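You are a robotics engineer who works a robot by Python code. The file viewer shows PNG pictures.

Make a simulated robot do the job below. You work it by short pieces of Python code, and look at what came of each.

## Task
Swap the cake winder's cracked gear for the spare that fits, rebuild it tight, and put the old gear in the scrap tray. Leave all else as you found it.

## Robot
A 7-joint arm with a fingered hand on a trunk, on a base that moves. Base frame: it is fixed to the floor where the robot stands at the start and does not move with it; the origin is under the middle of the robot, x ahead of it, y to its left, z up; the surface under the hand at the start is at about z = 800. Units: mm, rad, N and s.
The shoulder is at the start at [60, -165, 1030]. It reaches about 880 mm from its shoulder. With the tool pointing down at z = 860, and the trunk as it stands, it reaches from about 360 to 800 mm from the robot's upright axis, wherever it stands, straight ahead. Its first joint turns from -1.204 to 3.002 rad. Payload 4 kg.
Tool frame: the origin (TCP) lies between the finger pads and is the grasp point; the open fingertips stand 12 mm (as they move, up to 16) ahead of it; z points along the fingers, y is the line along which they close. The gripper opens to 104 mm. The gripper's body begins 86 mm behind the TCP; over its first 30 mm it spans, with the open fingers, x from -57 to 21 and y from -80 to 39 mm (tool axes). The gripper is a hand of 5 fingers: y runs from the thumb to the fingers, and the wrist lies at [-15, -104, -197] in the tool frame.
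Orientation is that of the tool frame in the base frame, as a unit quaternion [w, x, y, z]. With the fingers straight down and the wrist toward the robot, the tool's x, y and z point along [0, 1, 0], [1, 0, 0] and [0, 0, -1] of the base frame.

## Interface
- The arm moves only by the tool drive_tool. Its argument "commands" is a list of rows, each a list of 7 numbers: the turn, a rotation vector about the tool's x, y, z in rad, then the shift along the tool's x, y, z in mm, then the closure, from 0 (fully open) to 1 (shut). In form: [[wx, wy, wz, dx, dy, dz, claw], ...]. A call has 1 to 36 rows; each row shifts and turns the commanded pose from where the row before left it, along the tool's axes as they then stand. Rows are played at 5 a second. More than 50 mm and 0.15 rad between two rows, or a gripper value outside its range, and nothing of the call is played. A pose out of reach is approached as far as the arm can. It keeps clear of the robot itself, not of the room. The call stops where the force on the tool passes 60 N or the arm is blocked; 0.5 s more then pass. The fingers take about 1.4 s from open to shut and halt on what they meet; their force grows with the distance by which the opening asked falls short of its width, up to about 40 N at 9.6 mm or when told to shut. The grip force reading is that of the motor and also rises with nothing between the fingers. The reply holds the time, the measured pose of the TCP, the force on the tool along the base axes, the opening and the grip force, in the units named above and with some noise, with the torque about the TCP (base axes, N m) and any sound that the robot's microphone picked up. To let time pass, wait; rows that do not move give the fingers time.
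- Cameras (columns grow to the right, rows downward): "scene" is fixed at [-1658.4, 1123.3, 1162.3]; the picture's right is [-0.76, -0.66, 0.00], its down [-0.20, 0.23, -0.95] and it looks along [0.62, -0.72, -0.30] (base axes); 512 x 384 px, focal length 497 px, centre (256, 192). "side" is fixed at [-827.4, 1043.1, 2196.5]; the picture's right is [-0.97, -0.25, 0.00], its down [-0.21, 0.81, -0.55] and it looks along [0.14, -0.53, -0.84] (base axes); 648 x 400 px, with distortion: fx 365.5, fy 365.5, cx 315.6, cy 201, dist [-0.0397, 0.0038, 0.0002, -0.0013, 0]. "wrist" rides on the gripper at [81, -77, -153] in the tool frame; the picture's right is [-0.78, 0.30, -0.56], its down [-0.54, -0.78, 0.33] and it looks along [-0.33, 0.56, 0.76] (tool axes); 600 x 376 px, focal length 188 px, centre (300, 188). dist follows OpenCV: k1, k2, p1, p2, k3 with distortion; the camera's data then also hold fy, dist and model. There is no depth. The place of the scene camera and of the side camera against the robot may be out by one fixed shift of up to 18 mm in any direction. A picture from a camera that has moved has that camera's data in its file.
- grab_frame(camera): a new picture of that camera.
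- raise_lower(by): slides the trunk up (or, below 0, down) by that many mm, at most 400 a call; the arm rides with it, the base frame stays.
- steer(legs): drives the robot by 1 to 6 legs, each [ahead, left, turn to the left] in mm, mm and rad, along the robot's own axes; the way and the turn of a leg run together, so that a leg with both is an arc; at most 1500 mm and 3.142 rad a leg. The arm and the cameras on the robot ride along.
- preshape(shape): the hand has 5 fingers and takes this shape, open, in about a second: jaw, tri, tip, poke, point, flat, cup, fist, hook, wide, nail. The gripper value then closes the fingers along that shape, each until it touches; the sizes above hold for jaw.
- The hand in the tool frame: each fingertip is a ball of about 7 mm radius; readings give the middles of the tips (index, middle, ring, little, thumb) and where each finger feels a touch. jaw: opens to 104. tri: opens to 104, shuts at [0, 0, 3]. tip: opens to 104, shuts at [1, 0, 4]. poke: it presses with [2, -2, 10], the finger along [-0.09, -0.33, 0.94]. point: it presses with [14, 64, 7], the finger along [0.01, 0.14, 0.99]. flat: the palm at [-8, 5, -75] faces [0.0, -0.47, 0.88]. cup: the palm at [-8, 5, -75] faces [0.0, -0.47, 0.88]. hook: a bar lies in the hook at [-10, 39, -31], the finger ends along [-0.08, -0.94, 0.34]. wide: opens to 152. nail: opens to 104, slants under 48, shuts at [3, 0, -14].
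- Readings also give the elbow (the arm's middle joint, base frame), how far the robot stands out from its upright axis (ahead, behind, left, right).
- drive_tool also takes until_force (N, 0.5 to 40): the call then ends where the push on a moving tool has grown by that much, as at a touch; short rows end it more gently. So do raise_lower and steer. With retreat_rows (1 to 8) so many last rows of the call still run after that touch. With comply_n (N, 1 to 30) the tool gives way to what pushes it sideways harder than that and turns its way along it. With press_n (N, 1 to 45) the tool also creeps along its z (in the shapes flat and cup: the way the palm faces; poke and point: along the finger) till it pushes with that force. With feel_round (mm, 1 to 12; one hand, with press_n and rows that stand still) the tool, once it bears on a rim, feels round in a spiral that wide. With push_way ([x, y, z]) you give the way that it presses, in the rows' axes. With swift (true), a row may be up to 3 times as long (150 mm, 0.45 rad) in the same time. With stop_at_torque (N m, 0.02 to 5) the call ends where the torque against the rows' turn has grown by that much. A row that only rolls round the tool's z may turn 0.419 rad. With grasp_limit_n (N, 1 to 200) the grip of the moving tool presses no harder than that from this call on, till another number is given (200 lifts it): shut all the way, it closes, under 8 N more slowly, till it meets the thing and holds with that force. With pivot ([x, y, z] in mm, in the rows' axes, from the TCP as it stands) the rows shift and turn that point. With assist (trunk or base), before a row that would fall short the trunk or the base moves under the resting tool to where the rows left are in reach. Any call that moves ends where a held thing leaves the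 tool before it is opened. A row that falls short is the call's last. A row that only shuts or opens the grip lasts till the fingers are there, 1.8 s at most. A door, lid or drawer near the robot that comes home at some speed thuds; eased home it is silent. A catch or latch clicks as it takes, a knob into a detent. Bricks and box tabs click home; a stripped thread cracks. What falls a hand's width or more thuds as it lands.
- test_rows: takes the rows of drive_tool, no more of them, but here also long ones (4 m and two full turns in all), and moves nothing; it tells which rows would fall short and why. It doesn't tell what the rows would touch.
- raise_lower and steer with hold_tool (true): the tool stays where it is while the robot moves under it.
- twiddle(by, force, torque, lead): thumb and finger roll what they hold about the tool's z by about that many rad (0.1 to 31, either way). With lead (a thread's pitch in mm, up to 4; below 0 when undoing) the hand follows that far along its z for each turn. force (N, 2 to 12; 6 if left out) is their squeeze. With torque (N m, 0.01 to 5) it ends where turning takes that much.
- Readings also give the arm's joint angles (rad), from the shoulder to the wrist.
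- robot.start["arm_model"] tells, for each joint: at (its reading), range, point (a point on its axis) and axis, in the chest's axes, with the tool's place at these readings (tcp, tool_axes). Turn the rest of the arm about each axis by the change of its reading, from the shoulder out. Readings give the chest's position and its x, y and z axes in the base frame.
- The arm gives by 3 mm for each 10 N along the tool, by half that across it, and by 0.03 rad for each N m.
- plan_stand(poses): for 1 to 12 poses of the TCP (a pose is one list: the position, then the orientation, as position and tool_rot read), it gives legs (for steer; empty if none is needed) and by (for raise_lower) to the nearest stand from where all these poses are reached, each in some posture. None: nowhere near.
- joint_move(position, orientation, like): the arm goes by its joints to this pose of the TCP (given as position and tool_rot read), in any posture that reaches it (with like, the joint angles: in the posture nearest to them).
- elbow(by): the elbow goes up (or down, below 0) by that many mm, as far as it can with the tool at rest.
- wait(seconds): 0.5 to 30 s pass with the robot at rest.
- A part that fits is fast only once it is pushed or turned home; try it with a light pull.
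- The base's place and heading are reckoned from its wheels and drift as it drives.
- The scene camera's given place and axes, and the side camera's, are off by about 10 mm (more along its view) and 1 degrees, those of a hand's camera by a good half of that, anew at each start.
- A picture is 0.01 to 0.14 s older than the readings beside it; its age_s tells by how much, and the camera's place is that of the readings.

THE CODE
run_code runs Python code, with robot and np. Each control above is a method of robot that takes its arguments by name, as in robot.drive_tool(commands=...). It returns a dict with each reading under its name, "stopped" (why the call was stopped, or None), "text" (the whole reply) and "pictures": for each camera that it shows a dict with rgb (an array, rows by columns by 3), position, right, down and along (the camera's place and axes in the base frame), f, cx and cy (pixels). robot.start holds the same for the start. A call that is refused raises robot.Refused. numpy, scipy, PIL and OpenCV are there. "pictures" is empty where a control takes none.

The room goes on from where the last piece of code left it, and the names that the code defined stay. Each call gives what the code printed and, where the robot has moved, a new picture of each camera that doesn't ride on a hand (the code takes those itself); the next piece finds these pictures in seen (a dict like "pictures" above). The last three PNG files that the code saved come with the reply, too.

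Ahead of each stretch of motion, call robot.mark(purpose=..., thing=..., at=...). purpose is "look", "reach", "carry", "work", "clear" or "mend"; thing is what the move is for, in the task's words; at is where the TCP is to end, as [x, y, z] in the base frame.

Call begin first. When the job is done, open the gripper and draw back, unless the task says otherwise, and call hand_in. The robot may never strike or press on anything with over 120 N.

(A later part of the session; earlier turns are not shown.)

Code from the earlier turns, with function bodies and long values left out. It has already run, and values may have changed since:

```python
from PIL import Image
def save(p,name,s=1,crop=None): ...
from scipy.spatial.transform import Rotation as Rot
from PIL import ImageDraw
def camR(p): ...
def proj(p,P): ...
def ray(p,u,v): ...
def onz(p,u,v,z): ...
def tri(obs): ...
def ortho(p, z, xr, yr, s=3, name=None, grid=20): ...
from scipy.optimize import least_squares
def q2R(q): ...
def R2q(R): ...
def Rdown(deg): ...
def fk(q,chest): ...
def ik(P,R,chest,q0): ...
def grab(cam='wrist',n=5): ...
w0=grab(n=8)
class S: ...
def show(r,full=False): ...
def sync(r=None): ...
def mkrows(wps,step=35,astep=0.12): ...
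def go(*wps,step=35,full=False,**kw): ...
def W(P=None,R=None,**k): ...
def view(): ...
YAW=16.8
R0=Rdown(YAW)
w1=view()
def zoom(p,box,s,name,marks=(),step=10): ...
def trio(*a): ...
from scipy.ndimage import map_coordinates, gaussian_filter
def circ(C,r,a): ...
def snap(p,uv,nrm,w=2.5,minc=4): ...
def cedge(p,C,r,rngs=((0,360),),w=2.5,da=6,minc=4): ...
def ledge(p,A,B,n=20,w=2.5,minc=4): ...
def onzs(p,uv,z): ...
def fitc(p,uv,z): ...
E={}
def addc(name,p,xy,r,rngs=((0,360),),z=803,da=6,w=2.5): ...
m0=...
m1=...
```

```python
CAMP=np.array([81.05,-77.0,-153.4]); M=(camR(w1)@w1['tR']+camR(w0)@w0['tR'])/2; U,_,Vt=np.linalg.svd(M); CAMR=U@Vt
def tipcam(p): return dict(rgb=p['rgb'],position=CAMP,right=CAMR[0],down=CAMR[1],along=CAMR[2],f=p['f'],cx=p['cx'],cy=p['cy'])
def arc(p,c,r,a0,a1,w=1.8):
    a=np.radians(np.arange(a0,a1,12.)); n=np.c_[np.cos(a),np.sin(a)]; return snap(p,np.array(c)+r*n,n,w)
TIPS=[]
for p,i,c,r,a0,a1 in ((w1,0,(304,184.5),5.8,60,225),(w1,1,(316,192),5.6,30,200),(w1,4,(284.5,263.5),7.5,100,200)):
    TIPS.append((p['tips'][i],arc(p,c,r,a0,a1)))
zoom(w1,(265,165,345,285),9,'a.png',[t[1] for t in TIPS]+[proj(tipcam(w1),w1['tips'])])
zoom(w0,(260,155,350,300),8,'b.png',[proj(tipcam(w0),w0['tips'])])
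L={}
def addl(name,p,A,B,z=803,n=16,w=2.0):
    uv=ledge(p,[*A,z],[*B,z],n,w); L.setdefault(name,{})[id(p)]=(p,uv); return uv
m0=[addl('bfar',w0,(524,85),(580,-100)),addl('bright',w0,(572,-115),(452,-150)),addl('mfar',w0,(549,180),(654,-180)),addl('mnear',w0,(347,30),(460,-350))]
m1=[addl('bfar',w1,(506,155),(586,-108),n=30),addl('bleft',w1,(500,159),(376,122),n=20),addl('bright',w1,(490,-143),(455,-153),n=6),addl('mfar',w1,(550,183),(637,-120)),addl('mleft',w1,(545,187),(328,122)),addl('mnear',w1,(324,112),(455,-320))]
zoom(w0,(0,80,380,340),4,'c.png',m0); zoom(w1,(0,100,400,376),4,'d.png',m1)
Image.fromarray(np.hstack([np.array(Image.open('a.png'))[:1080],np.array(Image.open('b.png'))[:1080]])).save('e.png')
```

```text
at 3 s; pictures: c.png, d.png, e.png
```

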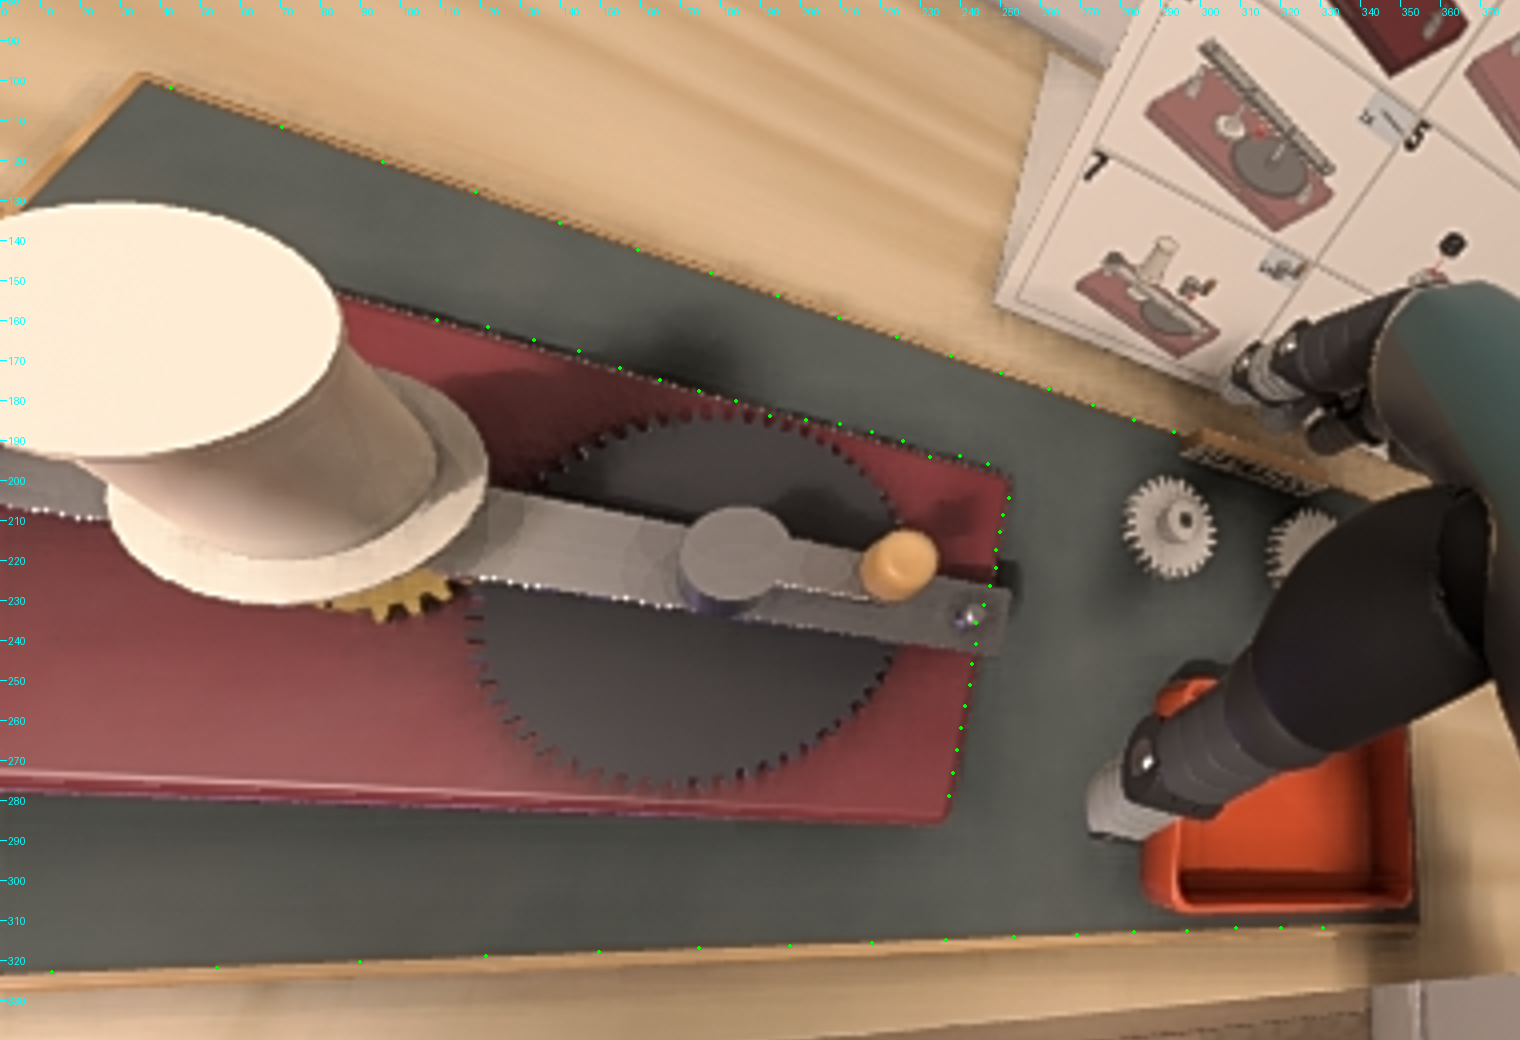

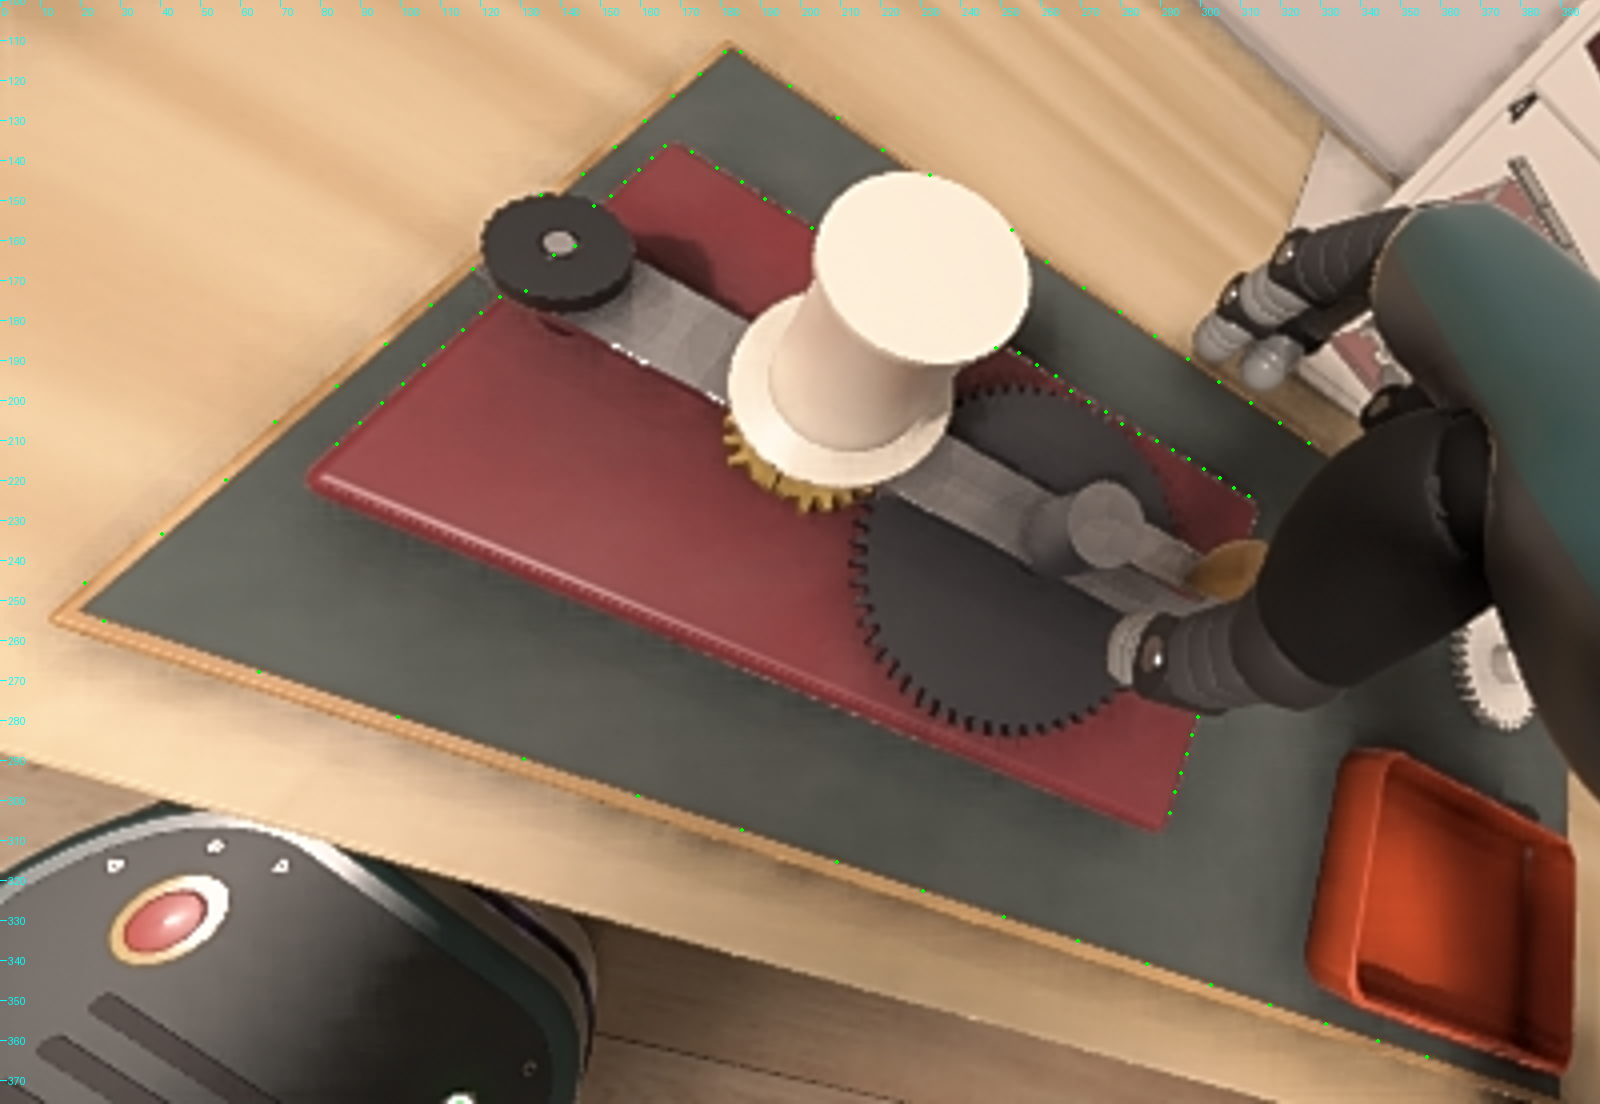

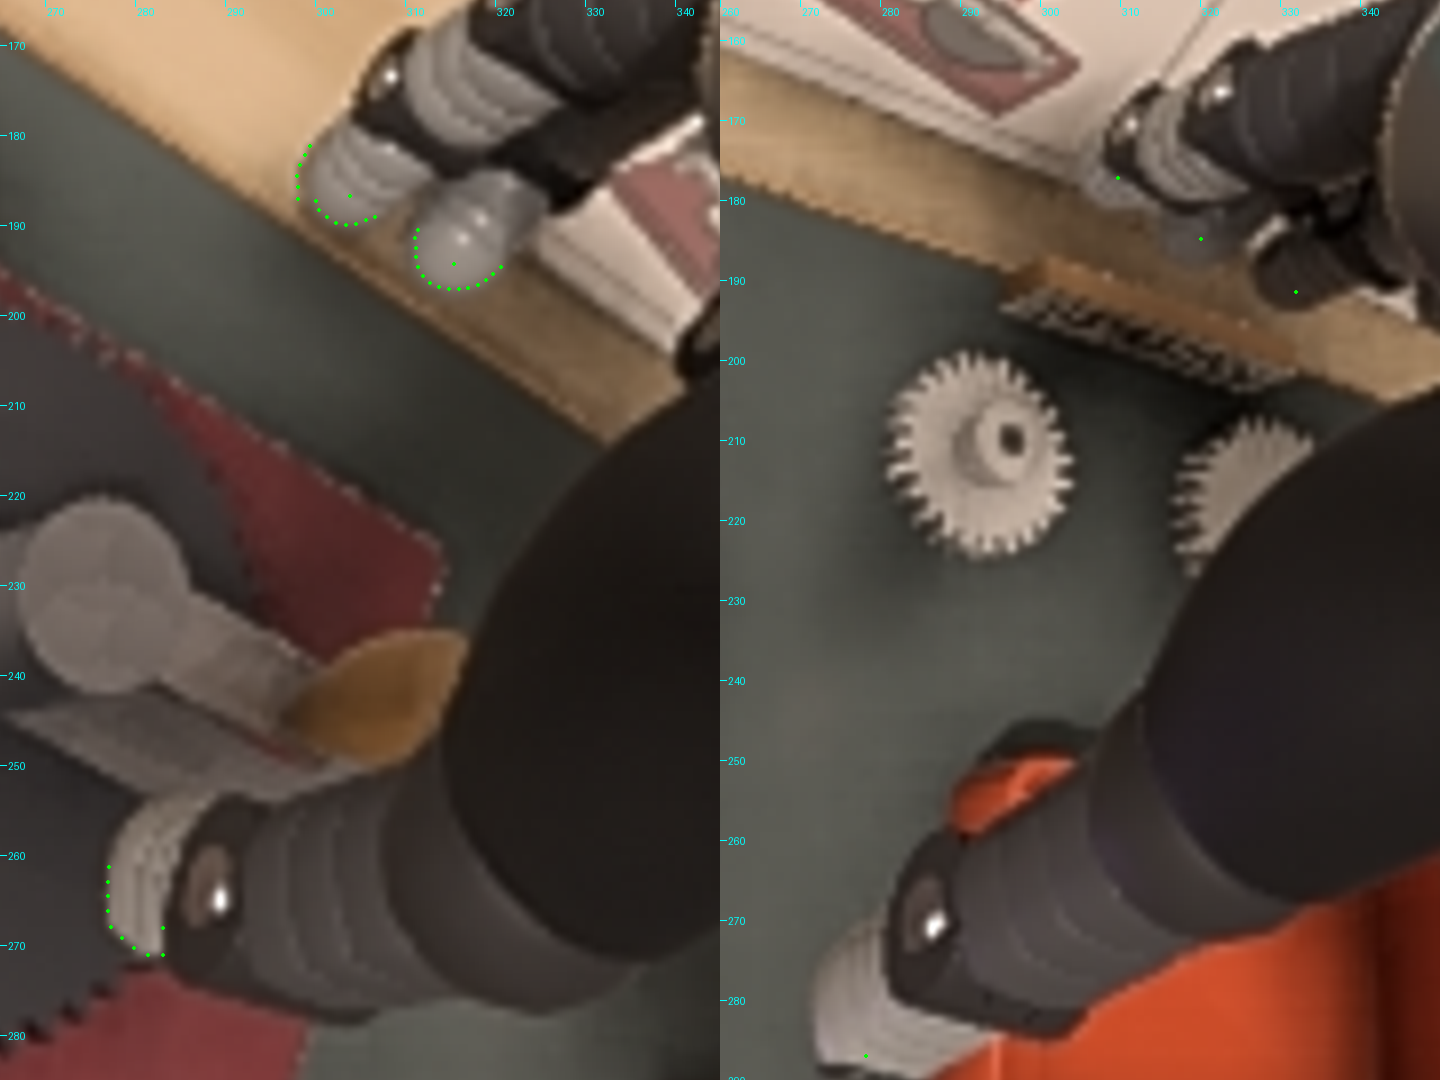

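```python
VIEWS=[w0,w1]
PTS={}   # name -> list of (view,uv)
PAR=dict(Ax=482.3,Ay=-38.7,psi=16.8,d=85.,d2=170.,hub_z=885.,hub_r=13.,sptop_z=963.,sptop_r=20.,spbot_z=882.,spbot_r=28.,stud_z=856.,stud_r=3.3,
  bz=818.,bfar=70.,bleft=190.,bright=-95.,mz=802.,mfar=130.,mnear=-108.,mleft=200.,mpsi=16.5,tip_r=6.8)
CIRC={'hub':(None,),'sptop':('d',),'spbot':('d',),'stud':('d2',)}
LINES={'bfar':('bz','psi',1),'bleft':('bz','psi',0),'bright':('bz','psi',0),'mfar':('mz','mpsi',1),'mnear':('mz','mpsi',1),'mleft':('mz','mpsi',0)}
PRI={'tip_r':(6.8,0.3)}
MOUNT=np.zeros(6)
def cor(p,m=None,dv=None):
    m=MOUNT if m is None else m
    dv=p.get('dv',np.zeros(6)) if dv is None else dv
    R=camR(p); pos=np.array(p['position'])+m[3:]@R; R=Rot.from_rotvec(m[:3]).as_matrix()@R
    if np.any(dv):
        Q=Rot.from_rotvec(dv[:3]).as_matrix(); pos=p['tP']+Q@(pos-p['tP'])+dv[3:]; R=R@Q.T
    q=dict(p); q['position']=pos; q['right'],q['down'],q['along']=R; return q
def axes(psi): a=np.radians(psi); return np.array([-np.sin(a),np.cos(a)]),np.array([np.cos(a),np.sin(a)])
def pxres(c,uv,z,fn):
    r=fn(onzs(c,uv,z)[:,:2]); gx=fn(onzs(c,uv+[.1,0],z)[:,:2])-r; gy=fn(onzs(c,uv+[0,.1],z)[:,:2])-r
    return r/(np.hypot(gx,gy)*10+1e-9)
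def BA(verbose=True):
    global MOUNT
    keys=list(PAR); nv=len(VIEWS)
    def f(x,rep=False):
        m=x[:6]*[.001,.001,.001,1,1,1]; dvs=x[6:6+6*nv].reshape(nv,6)*[.001,.001,.001,1,1,1]; v=dict(zip(keys,x[6+6*nv:]))
        C={id(p):cor(p,m,dvs[i]) for i,p in enumerate(VIEWS)}; A=np.array([v['Ax'],v['Ay']]); ea,eb=axes(v['psi']); out=[]
        def add(n,r,s):
            if rep: print(n,len(r),np.round(np.median(r),2),np.round(np.median(np.abs(r)),2),end='; ')
            r=r/s; out.append(np.sign(r)*np.sqrt(np.log1p(r*r))*min(1,np.sqrt(12/len(r))))
        for n,(dk,) in CIRC.items():
            c0=np.array([v[n+'_x'],v[n+'_y']]) if dk=='free' else A+ea*(v[dk] if dk else 0)
            for k,(p,uv) in E.get(n,{}).items(): add(n,pxres(C[k],uv,v[n+'_z'],lambda X:np.linalg.norm(X-c0,axis=1)-v[n+'_r']),0.3)
        for n,(zk,pk,ax) in LINES.items():
            e=axes(v[pk])[ax]
            for k,(p,uv) in L.get(n,{}).items(): add(n,pxres(C[k],uv,v[zk],lambda X:(X-A)@e-v[n]),0.4)
        for n,obs in PTS.items():
            X,_=tri([(C[id(p)],*uv) for p,uv in obs]); add(n,np.concatenate([proj(C[id(p)],X)-uv for p,uv in obs]),0.4)
        tc=cor(tipcam(w0),m,np.zeros(6))
        for t,uv in TIPS:
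            d=np.c_[(uv[:,0]-300)/188.4,(uv[:,1]-188)/188.4,np.ones(len(uv))]@camR(tc); d/=np.linalg.norm(d,axis=1)[:,None]
            add('tip',np.linalg.norm(np.cross(d,t-tc['position']),axis=1)-v['tip_r'],0.9)
        out+= [m[:3]/0.009,m[3:]/4,(dvs[:,:3]/0.002).ravel(),(dvs[:,3:]/0.8).ravel(),[(v[k]-a)/s for k,(a,s) in PRI.items()]]
        return np.concatenate(out)
    x0=np.r_[MOUNT/[.001,.001,.001,1,1,1],np.concatenate([p.get('dv',np.zeros(6))/[.001,.001,.001,1,1,1] for p in VIEWS]),[PAR[k] for k in keys]]
    s=least_squares(f,x0,max_nfev=60); x=s.x; sdv=np.sqrt(np.diag(np.linalg.pinv(s.jac.T@s.jac)))
    MOUNT=x[:6]*[.001,.001,.001,1,1,1]
    for i,p in enumerate(VIEWS): p['dv']=x[6+6*i:12+6*i]*[.001,.001,.001,1,1,1]
    PAR.update(zip(keys,x[6+6*nv:]))
    if verbose: f(x,True)
    print('\nmount',x[:6].round(1),sdv[:6].round(1)); print('views',x[6:6+6*nv].reshape(nv,6).round(1))
    print(', '.join(f'{k}={PAR[k]:.1f}({e:.1f})' for k,e in zip(keys,sdv[6+6*nv:])))
PRI['stud_z']=(856,20); PRI['d2']=(170,20)
PAR.update(bfar=70,bleft=192,bright=-94,mfar=128,mnear=-108,mleft=198)
BA()
```

```text
hub 45 0.01 0.08; hub 49 0.02 0.07; sptop 40 -0.01 0.08; sptop 60 0.01 0.07; spbot 31 0.02 0.09; spbot 37 -0.03 0.12; stud 18 -0.01 0.04; bfar 16 0.84 1.33; bfar 22 -0.37 0.37; bleft 18 -0.0 0.13; bright 16 0.16 0.33; bright 6 -0.07 0.12; mfar 16 -0.02 0.13; mfar 15 -0.01 0.17; mnear 16 -0.01 0.14; mnear 16 0.04 0.1; mleft 15 -0.05 0.12; tip 14 0.15 0.31; tip 15 -0.09 0.09; tip 9 0.01 0.18; 
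mount [ 7.6 -5.6 -2.4 -1.8  1.7 -2.1] [3.7 2.4 4.2 0.6 0.8 1.3]
views [[-0.1  0.8  0.5  0.7  0.2 -0.3]
 [-0.  -1.  -1.  -0.7 -0.2  0.3]]
Ax=477.7(1.5), Ay=-39.7(0.8), psi=16.4(0.3), d=84.9(1.1), d2=160.9(2.1), hub_z=887.2(3.2), hub_r=13.2(0.2), sptop_z=962.8(2.4), sptop_r=20.3(0.3), spbot_z=884.0(3.3), spbot_r=28.3(0.4), stud_z=871.7(3.5), stud_r=3.0(0.1), bz=824.1(4.2), bfar=67.8(1.1), bleft=177.1(2.3), bright=-91.0(1.4), mz=808.0(5.2), mfar=124.0(2.5), mnear=-106.0(1.4), mleft=192.7(2.7), mpsi=16.3(0.3), tip_r=6.7(0.3)
at 3 s; pictures: none, as the robot has not moved
```

```python
def camtool(p):
    R=camR(p).T@CAMR; return np.array(p['position'])-R@CAMP,R
def WF(a,b,z=None):
    ea,eb=axes(PAR['psi']); v=np.array([PAR['Ax'],PAR['Ay']])+a*ea+b*eb
    return v if z is None else np.r_[v,z]
def toWF(P):
    ea,eb=axes(PAR['psi']); d=np.asarray(P)[...,:2]-[PAR['Ax'],PAR['Ay']]; return np.stack([d@ea,d@eb],-1)
def claw(gap): return float(np.clip(1-gap/104.,0,1))
def view():
    p=grab(n=6); p['tP'],p['tR']=camtool(p); p['tips']=np.array(S.last['fingertips']); p['rP']=np.array(S.last['position'])
    print('camera says TCP',p['tP'].round(1),'WF',toWF(p['tP']).round(1),'yaw',np.degrees(np.arctan2(p['tR'][1,1],p['tR'][0,1])).round(2),'z',p['tR'][:,2].round(3)); return p
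R0=Rdown(16.4)
robot.mark(purpose='reach',thing="the winder's crank",at=[476,-37.6,879])
show(robot.preshape(shape='jaw')); S.claw=0
p=view(); S.P,S.R=p['tP'].copy(),p['tR'].copy()
go(W(WF(2.5,-1,905),R0,c=claw(62)),W(WF(2.5,-1,879),c=claw(52)),step=14)
w2=view(); save(w2,'a.png',2.6); zoom(w2,(180,120,380,290),7,'b.png')
```

```text
t 3.9 pos [477.8, -36.0, 944.3] yaw 16.8 z [-0.004  0.001 -1.   ] F [0.7, -0.2, 0.1] M [0.0, -0.01, -0.02] gap 97.9 ff 0.1 stopped None
    fingertips: [[5.4, 57.8, 2.4], [-10.7, 58.8, 3.4], [-28.3, 52.2, 2.4], [-43.2, 44.9, -12.5], [0.0, -58.4, 1.2]] | joint angles: [1.415, 0.658, -0.997, 2.143, 1.133, -1.735, 1.0] | elbow: [339.1, -361.3, 997.2]
camera says TCP [478.8 -35.9 944.3] WF [3.3 2.2] yaw 16.81 z [-0.003  0.001 -1.   ]
t 5.3 pos [475.6, -38.4, 879.7] yaw 16.3 z [ 0.    -0.003 -1.   ] F [-0.6, 0.2, 0.3] M [-0.01, 0.01, -0.01] gap 45.3 ff 0.1 stopped None
    fingertips: [[5.9, 28.6, 4.2], [-11.1, 31.4, 3.9], [-27.4, 32.7, 0.8], [-42.0, 34.5, -12.4], [0.4, -27.3, 4.2]] | joint angles: [1.279, 0.703, -1.07, 2.21, 0.981, -1.649, 1.025] | elbow: [322.0, -372.0, 960.4] | joints allow a turn about the tool's z of: [2.443, -3.84]
camera says TCP [475.7 -37.8 879.1] WF [ 2.4 -1.4] yaw 16.15 z [-0.001 -0.004 -1.   ]
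at 5 s; pictures: scene, side, a.png, b.png
```

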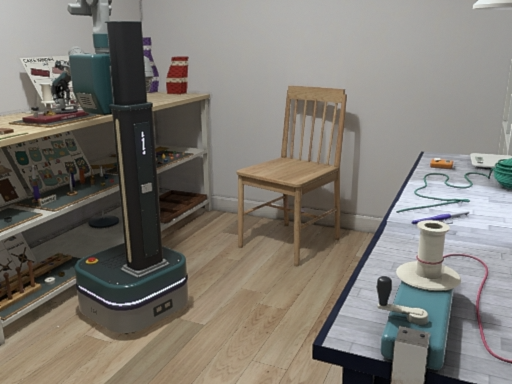

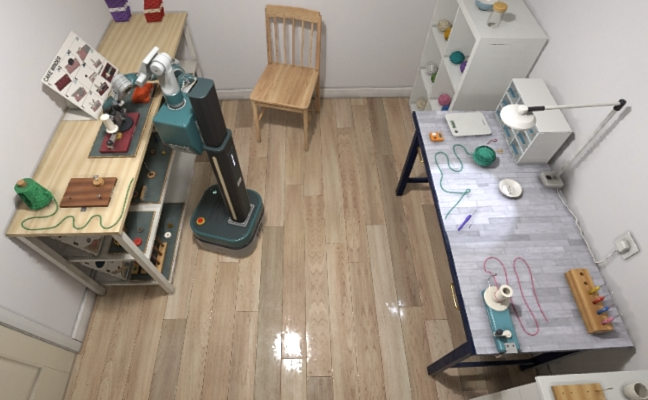

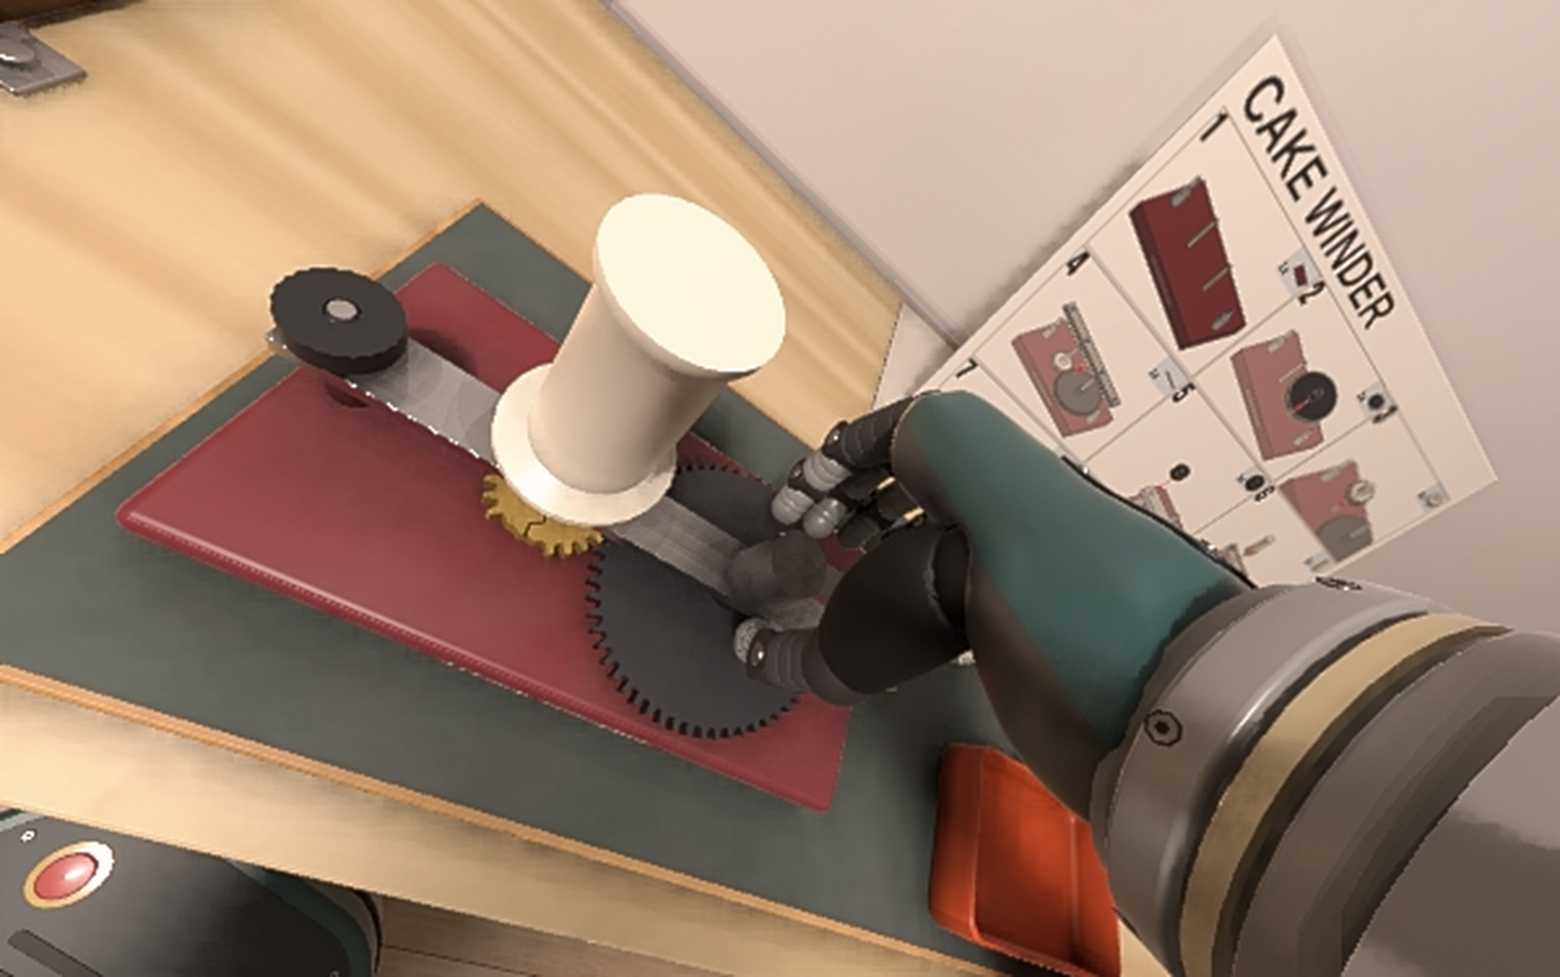

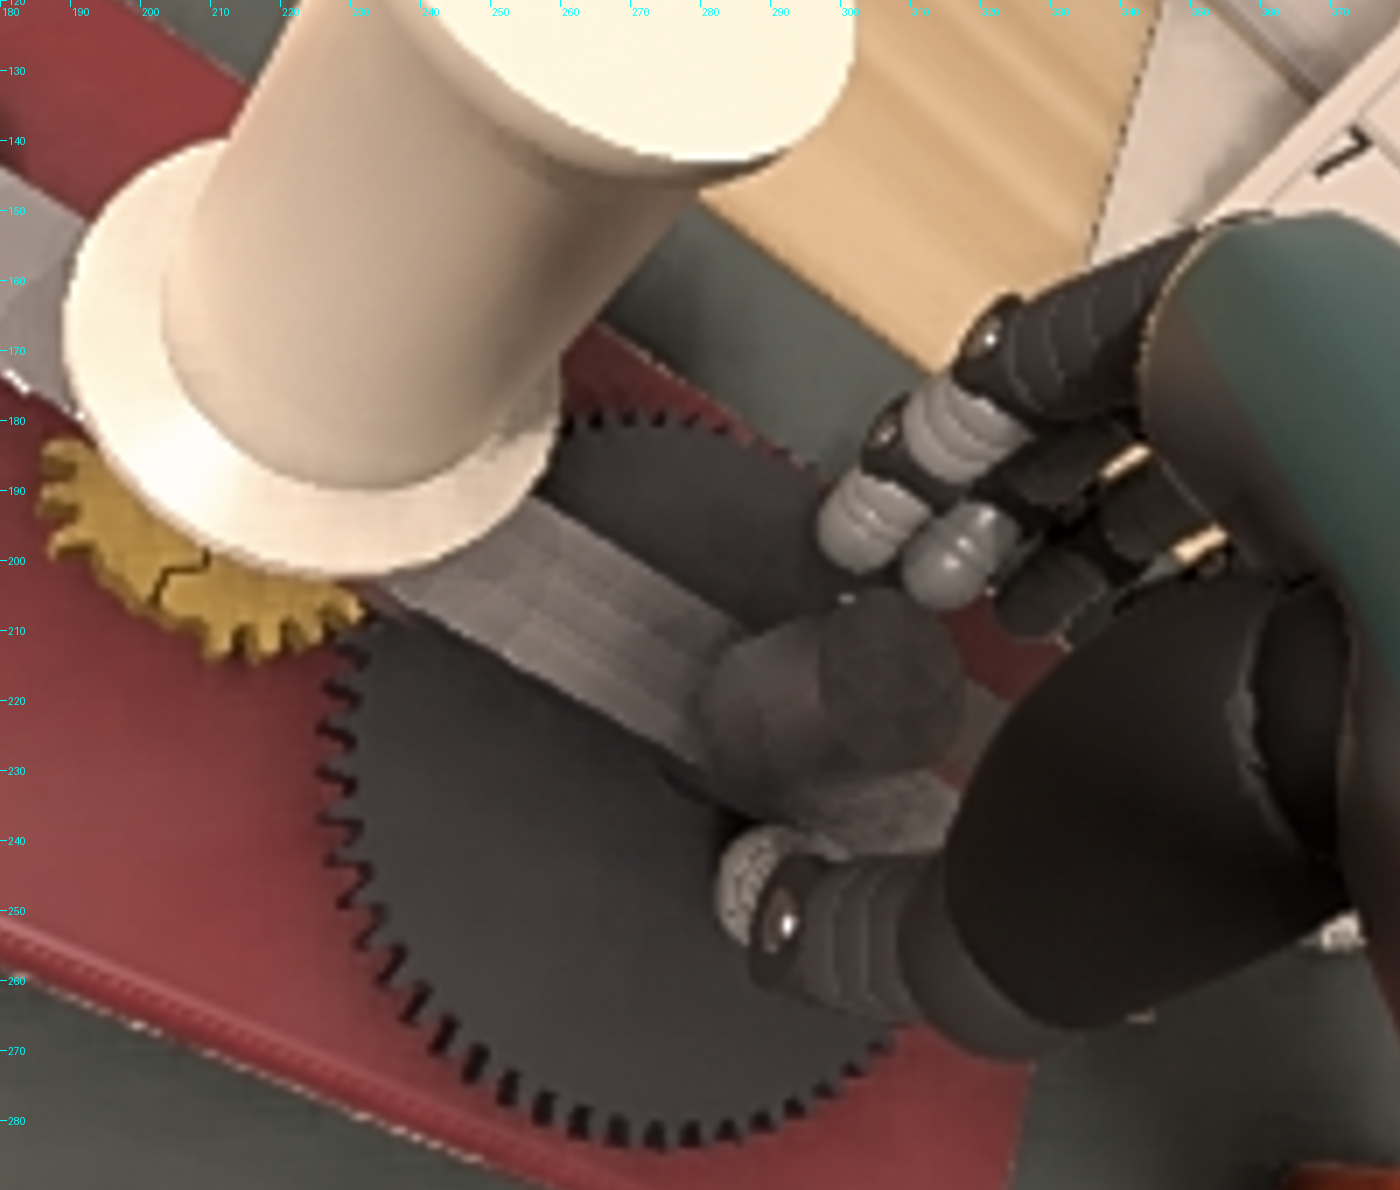

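```python
def cpos(n):
    dk=CIRC[n][0]
    if dk=='free': return np.array([PAR[n+'_x'],PAR[n+'_y'],PAR[n+'_z']])
    return WF(PAR[dk] if dk else 0,0,PAR[n+'_z'])
def autoc(p,n,rngs=((0,360),),w=2.5,da=6):
    c=cor(p); C=cpos(n); v=[C[0],C[1],PAR[n+'_r']]
    for k in range(2):
        uv=cedge(c,[v[0],v[1],C[2]],v[2],rngs,w if k==0 else 1.2,da); v,e=fitc(c,uv,C[2])
    E.setdefault(n,{})[id(p)]=(p,uv); print(n,'off',np.round(v-[C[0],C[1],PAR[n+'_r']],1),round(e,2)); return uv
def autol(p,n,segs,w=2.0):
    zk,pk,ax=LINES[n]; e=axes(PAR[pk]); A=np.array([PAR['Ax'],PAR['Ay']]); out=[]
    for s0,s1 in segs:
        P=[np.r_[A+e[ax]*PAR[n]+e[1-ax]*s,PAR[zk]] for s in (s0,s1)]; uv=ledge(cor(p),P[0],P[1],max(4,int(abs(s1-s0)/12)),w)
        if len(uv): out.append(uv)
    uv=np.vstack(out); L.setdefault(n,{})[id(p)]=(p,uv); return uv
for p in (w0,w1): p['rP']=p['tP']
VIEWS.append(w2)
m=[autoc(w2,'sptop',((-100,130),),w=4),autoc(w2,'spbot',((80,280),)),autoc(w2,'stud',da=20,w=3),autoc(w2,'hub',((-60,200),),w=2),
   autol(w2,'bleft',((-62,-15),(45,62))),autol(w2,'mfar',((135,188),(0,50))),autol(w2,'mleft',((-60,0),(65,120))),autol(w2,'mnear',((-150,130),)),autol(w2,'bright',((-65,-35),))]
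for i,c,r,a0,a1 in ((0,(302.7,196),5.8,50,215),(1,(314.7,201),5.7,20,200),(4,(289.5,246),7.4,120,290)):
    TIPS.append((w2['tips'][i],arc(w2,c,r,a0,a1))); m.append(TIPS[-1][1])
del L['bfar']; del LINES['bfar']; BF=PAR.pop('bfar')
BA()
zoom(w2,(0,60,400,376),4,'a.png',m)
```

```text
sptop off [ 0.5  0.8 -0.1] 0.08
spbot off [-0.1  0.9 -0.1] 0.21
stud off [0.1 0.5 0. ] 0.08
hub off [ 0.2  1.  -0.1] 0.54
hub 45 -0.01 0.1; hub 49 0.03 0.06; hub 41 0.01 0.17; sptop 40 0.02 0.08; sptop 60 0.01 0.07; sptop 39 -0.01 0.11; spbot 31 -0.03 0.13; spbot 37 -0.0 0.13; spbot 34 0.04 0.2; stud 18 -0.02 0.06; stud 18 0.02 0.09; bleft 18 0.04 0.1; bleft 8 -0.05 0.06; bright 16 0.13 0.31; bright 6 -0.1 0.11; bright 4 0.02 0.13; mfar 16 0.01 0.14; mfar 15 0.02 0.08; mfar 8 0.02 0.04; mnear 16 -0.04 0.14; mnear 16 0.06 0.11; mnear 23 0.01 0.07; mleft 15 -0.03 0.11; mleft 9 -0.05 0.05; tip 14 0.02 0.25; tip 15 -0.38 0.38; tip 9 -0.06 0.17; tip 14 -0.05 0.39; tip 15 0.24 0.26; tip 15 0.17 0.17; 
mount [ 9.2 -6.1 -0.4 -2.1  1.2 -2. ] [3.2 2.1 3.7 0.4 0.7 1.2]
views [[ 0.  -0.3 -0.2  0.9  0.5 -0.1]
 [-0.6  0.7 -1.3 -0.6  0.1  0.1]
 [ 0.2 -0.8  0.9 -0.3 -0.6 -0. ]]
Ax=477.9(1.1), Ay=-39.4(0.7), psi=16.2(0.3), d=85.2(0.7), d2=161.7(1.4), hub_z=886.7(2.0), hub_r=13.2(0.1), sptop_z=962.3(1.5), sptop_r=20.3(0.2), spbot_z=882.6(2.1), spbot_r=28.4(0.2), stud_z=869.3(2.2), stud_r=3.1(0.1), bz=823.9(2.6), bleft=177.0(1.5), bright=-91.4(0.9), mz=803.0(2.9), mfar=126.6(1.4), mnear=-107.0(0.9), mleft=194.4(1.7), mpsi=16.2(0.3), tip_r=6.8(0.2)
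at 5 s; pictures: a.png
```

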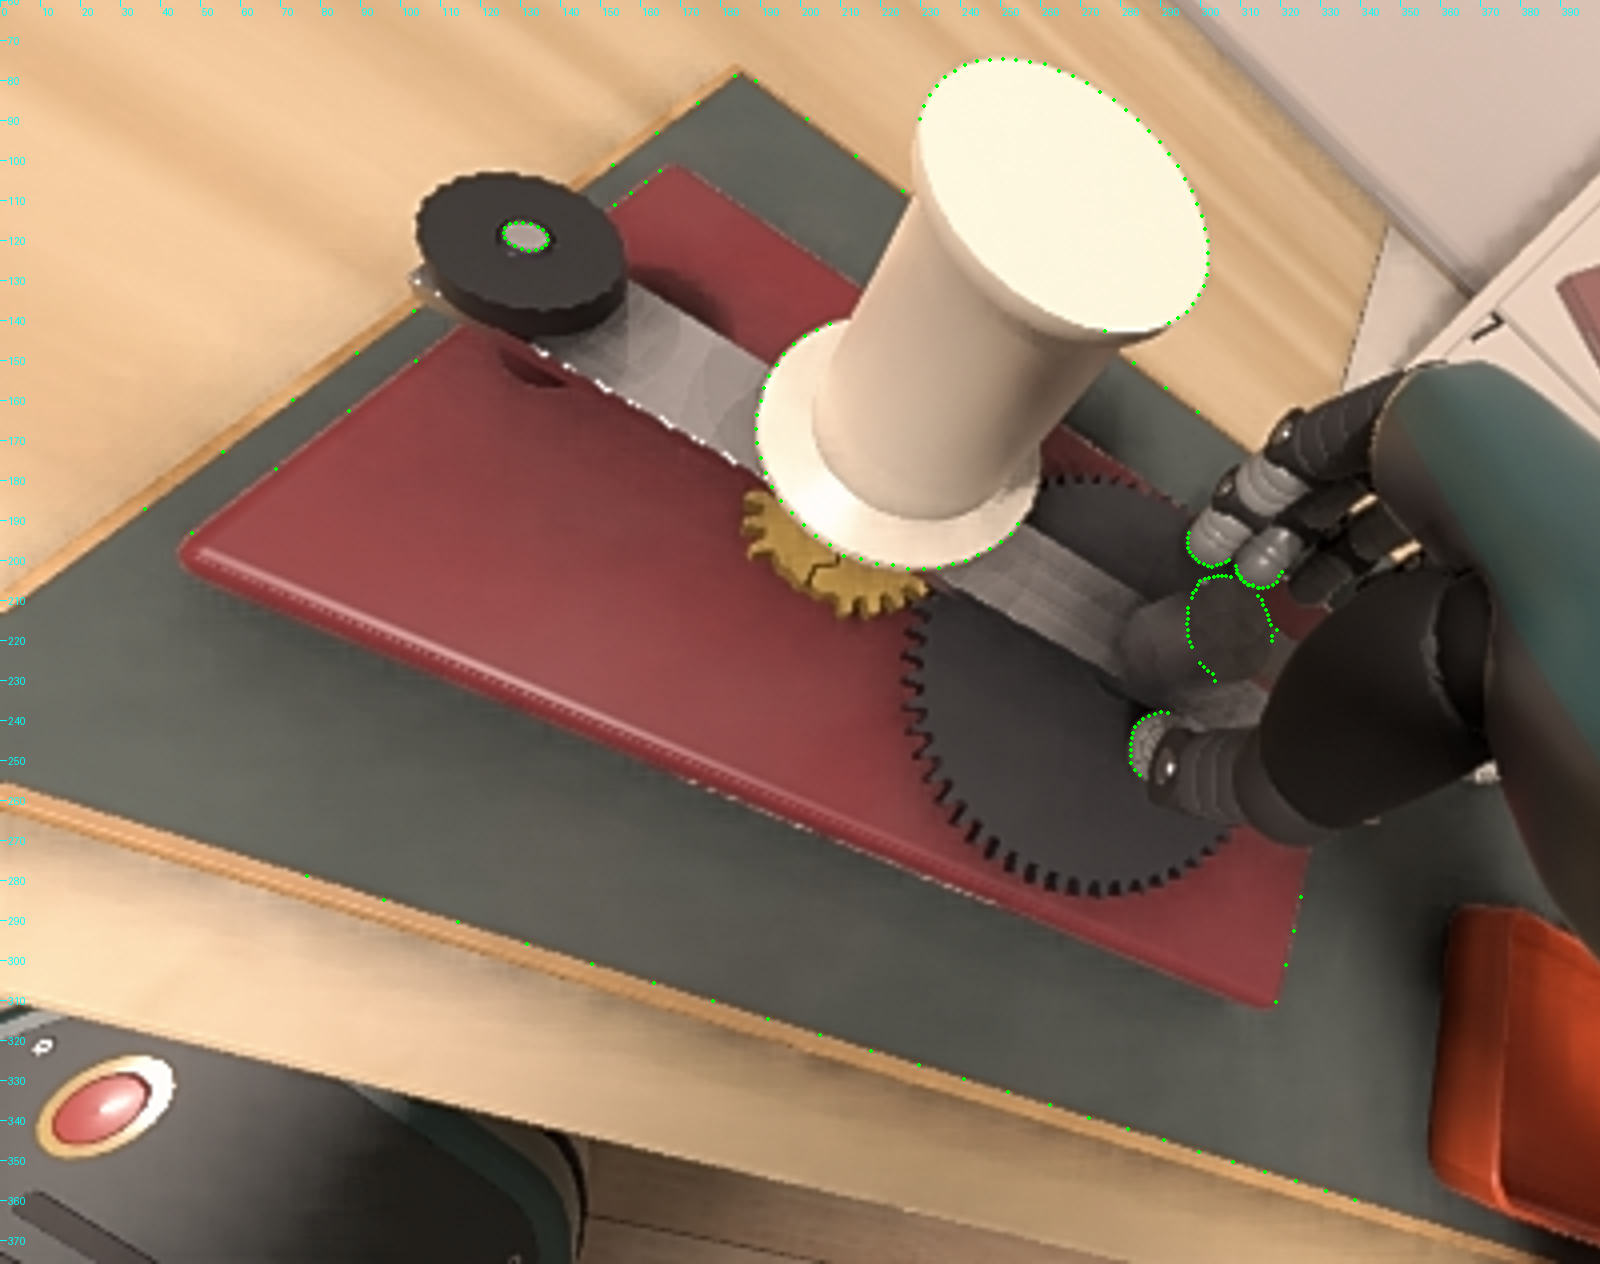

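```python
go(W(c=0.84,n=1),W(n=2),grasp_limit_n=30)
G_crank=dict(S.last)
w3=view()
robot.mark(purpose='work',thing='pull the crank off its axle',at=list(WF(2.5,-1,891)))
go(W(S.P+[0,0,12],n=4),until_force=25)
w4=view(); zoom(w3,(240,160,380,290),6,'a.png'); zoom(w4,(240,160,380,290),6,'b.png')
```

```text
t 7.1 pos [475.7, -38.4, 878.9] yaw 16.3 z [ 0.    -0.003 -1.   ] F [-2.5, -1.7, 0.6] M [0.01, 0.0, 0.01] gap 17.7 ff 6.6 stopped None
    mean force: [-1.14, -0.39, 0.04] | fingertips: [[6.1, 16.7, 4.4], [-10.6, 12.8, 1.6], [-28.0, 10.6, 0.1], [-43.4, 14.4, -11.5], [0.1, -17.2, 2.0]] | touch: [[5.5, 13.6, 3.9], [-7.6, 9.8, 2.5], -, [-39.1, 10.7, -11.7], [-0.2, -11.7, 2.1]] | joint angles: [1.279, 0.705, -1.07, 2.211, 0.983, -1.651, 1.025] | elbow: [322.0, -372.0, 960.4] | joints allow a turn about the tool's z of: [2.443, -3.84]
camera says TCP [475.9 -39.1 878.7] WF [ 0.9 -1.8] yaw 16.22 z [-0.001 -0.005 -1.   ]
t 8.4 pos [477.3, -38.6, 893.1] yaw 16.3 z [ 0.    -0.003 -1.   ] F [-0.7, -0.2, -0.9] M [-0.01, 0.02, 0.01] gap 17.7 ff 4.3 stopped None
    fingertips: [[6.1, 15.5, 4.2], [-11.2, 12.7, 3.1], [-28.3, 11.3, 1.4], [-42.2, 15.3, -13.9], [0.6, -19.7, 2.8]] | touch: [[6.4, 11.0, 2.8], -, [-28.7, 6.6, -3.3], -, [0.8, -12.6, 3.2]] | joint angles: [1.309, 0.703, -1.066, 2.201, 1.012, -1.658, 1.025] | elbow: [324.0, -371.5, 970.1] | joints allow a turn about the tool's z of: [2.443, -3.84]
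camera says TCP [477.9 -38.2 892.3] WF [1.2 0.3] yaw 16.27 z [-0.001 -0.005 -1.   ]
at 8 s; pictures: scene, side, a.png, b.png
```

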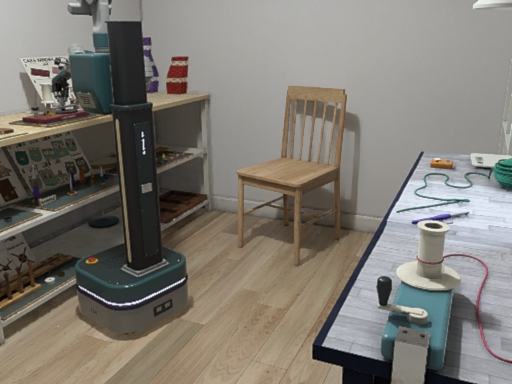

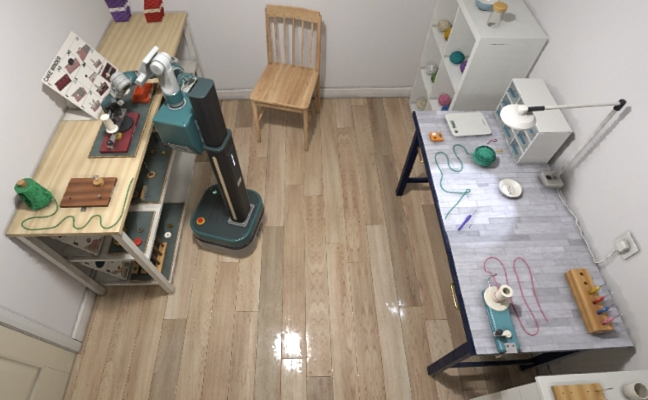

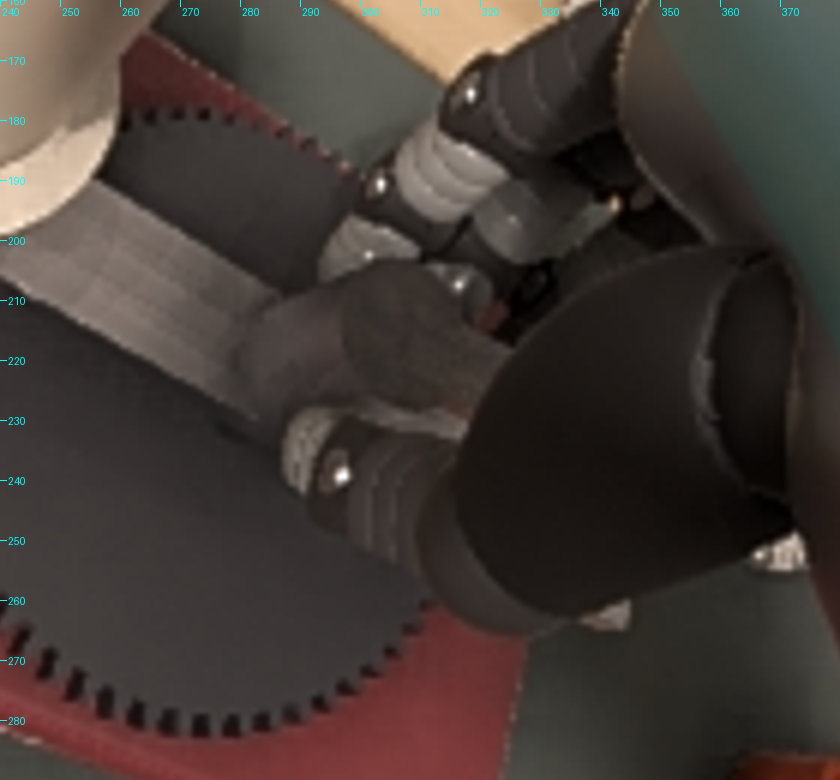

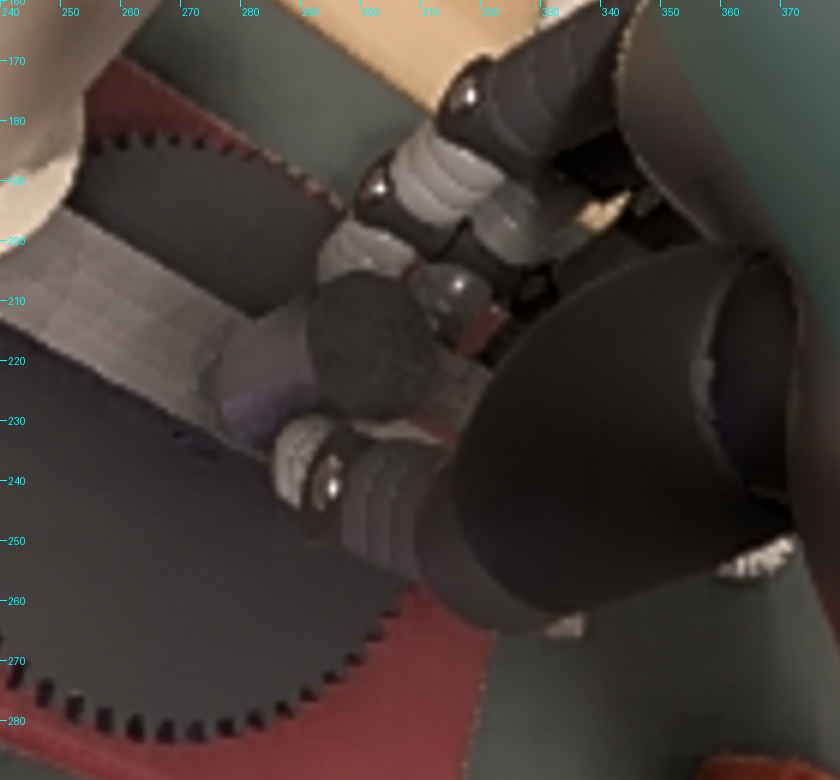

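```python
def tc(p): return cor(tipcam(p),MOUNT,np.zeros(6))
def ball(p,t,r=6.8):
    c=tc(p); d=t-c['position']; d/=np.linalg.norm(d); e1=np.cross(d,[0,0,1]); e1/=np.linalg.norm(e1); e2=np.cross(d,e1); a=np.radians(np.arange(0,360,20))
    return proj(c,t+r*(np.outer(np.cos(a),e1)+np.outer(np.sin(a),e2)))
def gam(p,g=0.6): q=dict(p); q['rgb']=(255*(p['rgb']/255.)**g).astype(np.uint8); return q
A=np.arange(0,360,12.)
for p,n in ((w3,'a.png'),(w4,'b.png')):
    zoom(gam(p),(260,175,350,260),12,n,[proj(cor(p),circ(WF(0,0,886.7),13.2,A)),proj(cor(p),circ(WF(0,0,853),13.2,A))]+[ball(p,p['tips'][i]) for i in (0,1,4)])
zoom(gam(w2),(260,175,350,260),12,'c.png',[proj(cor(w2),circ(WF(0,0,886.7),13.2,A)),proj(cor(w2),circ(WF(0,0,853),13.2,A))]+[ball(w2,w2['tips'][i]) for i in (0,1,4)])
```

```text
at 8 s; pictures: a.png, b.png, c.png
```

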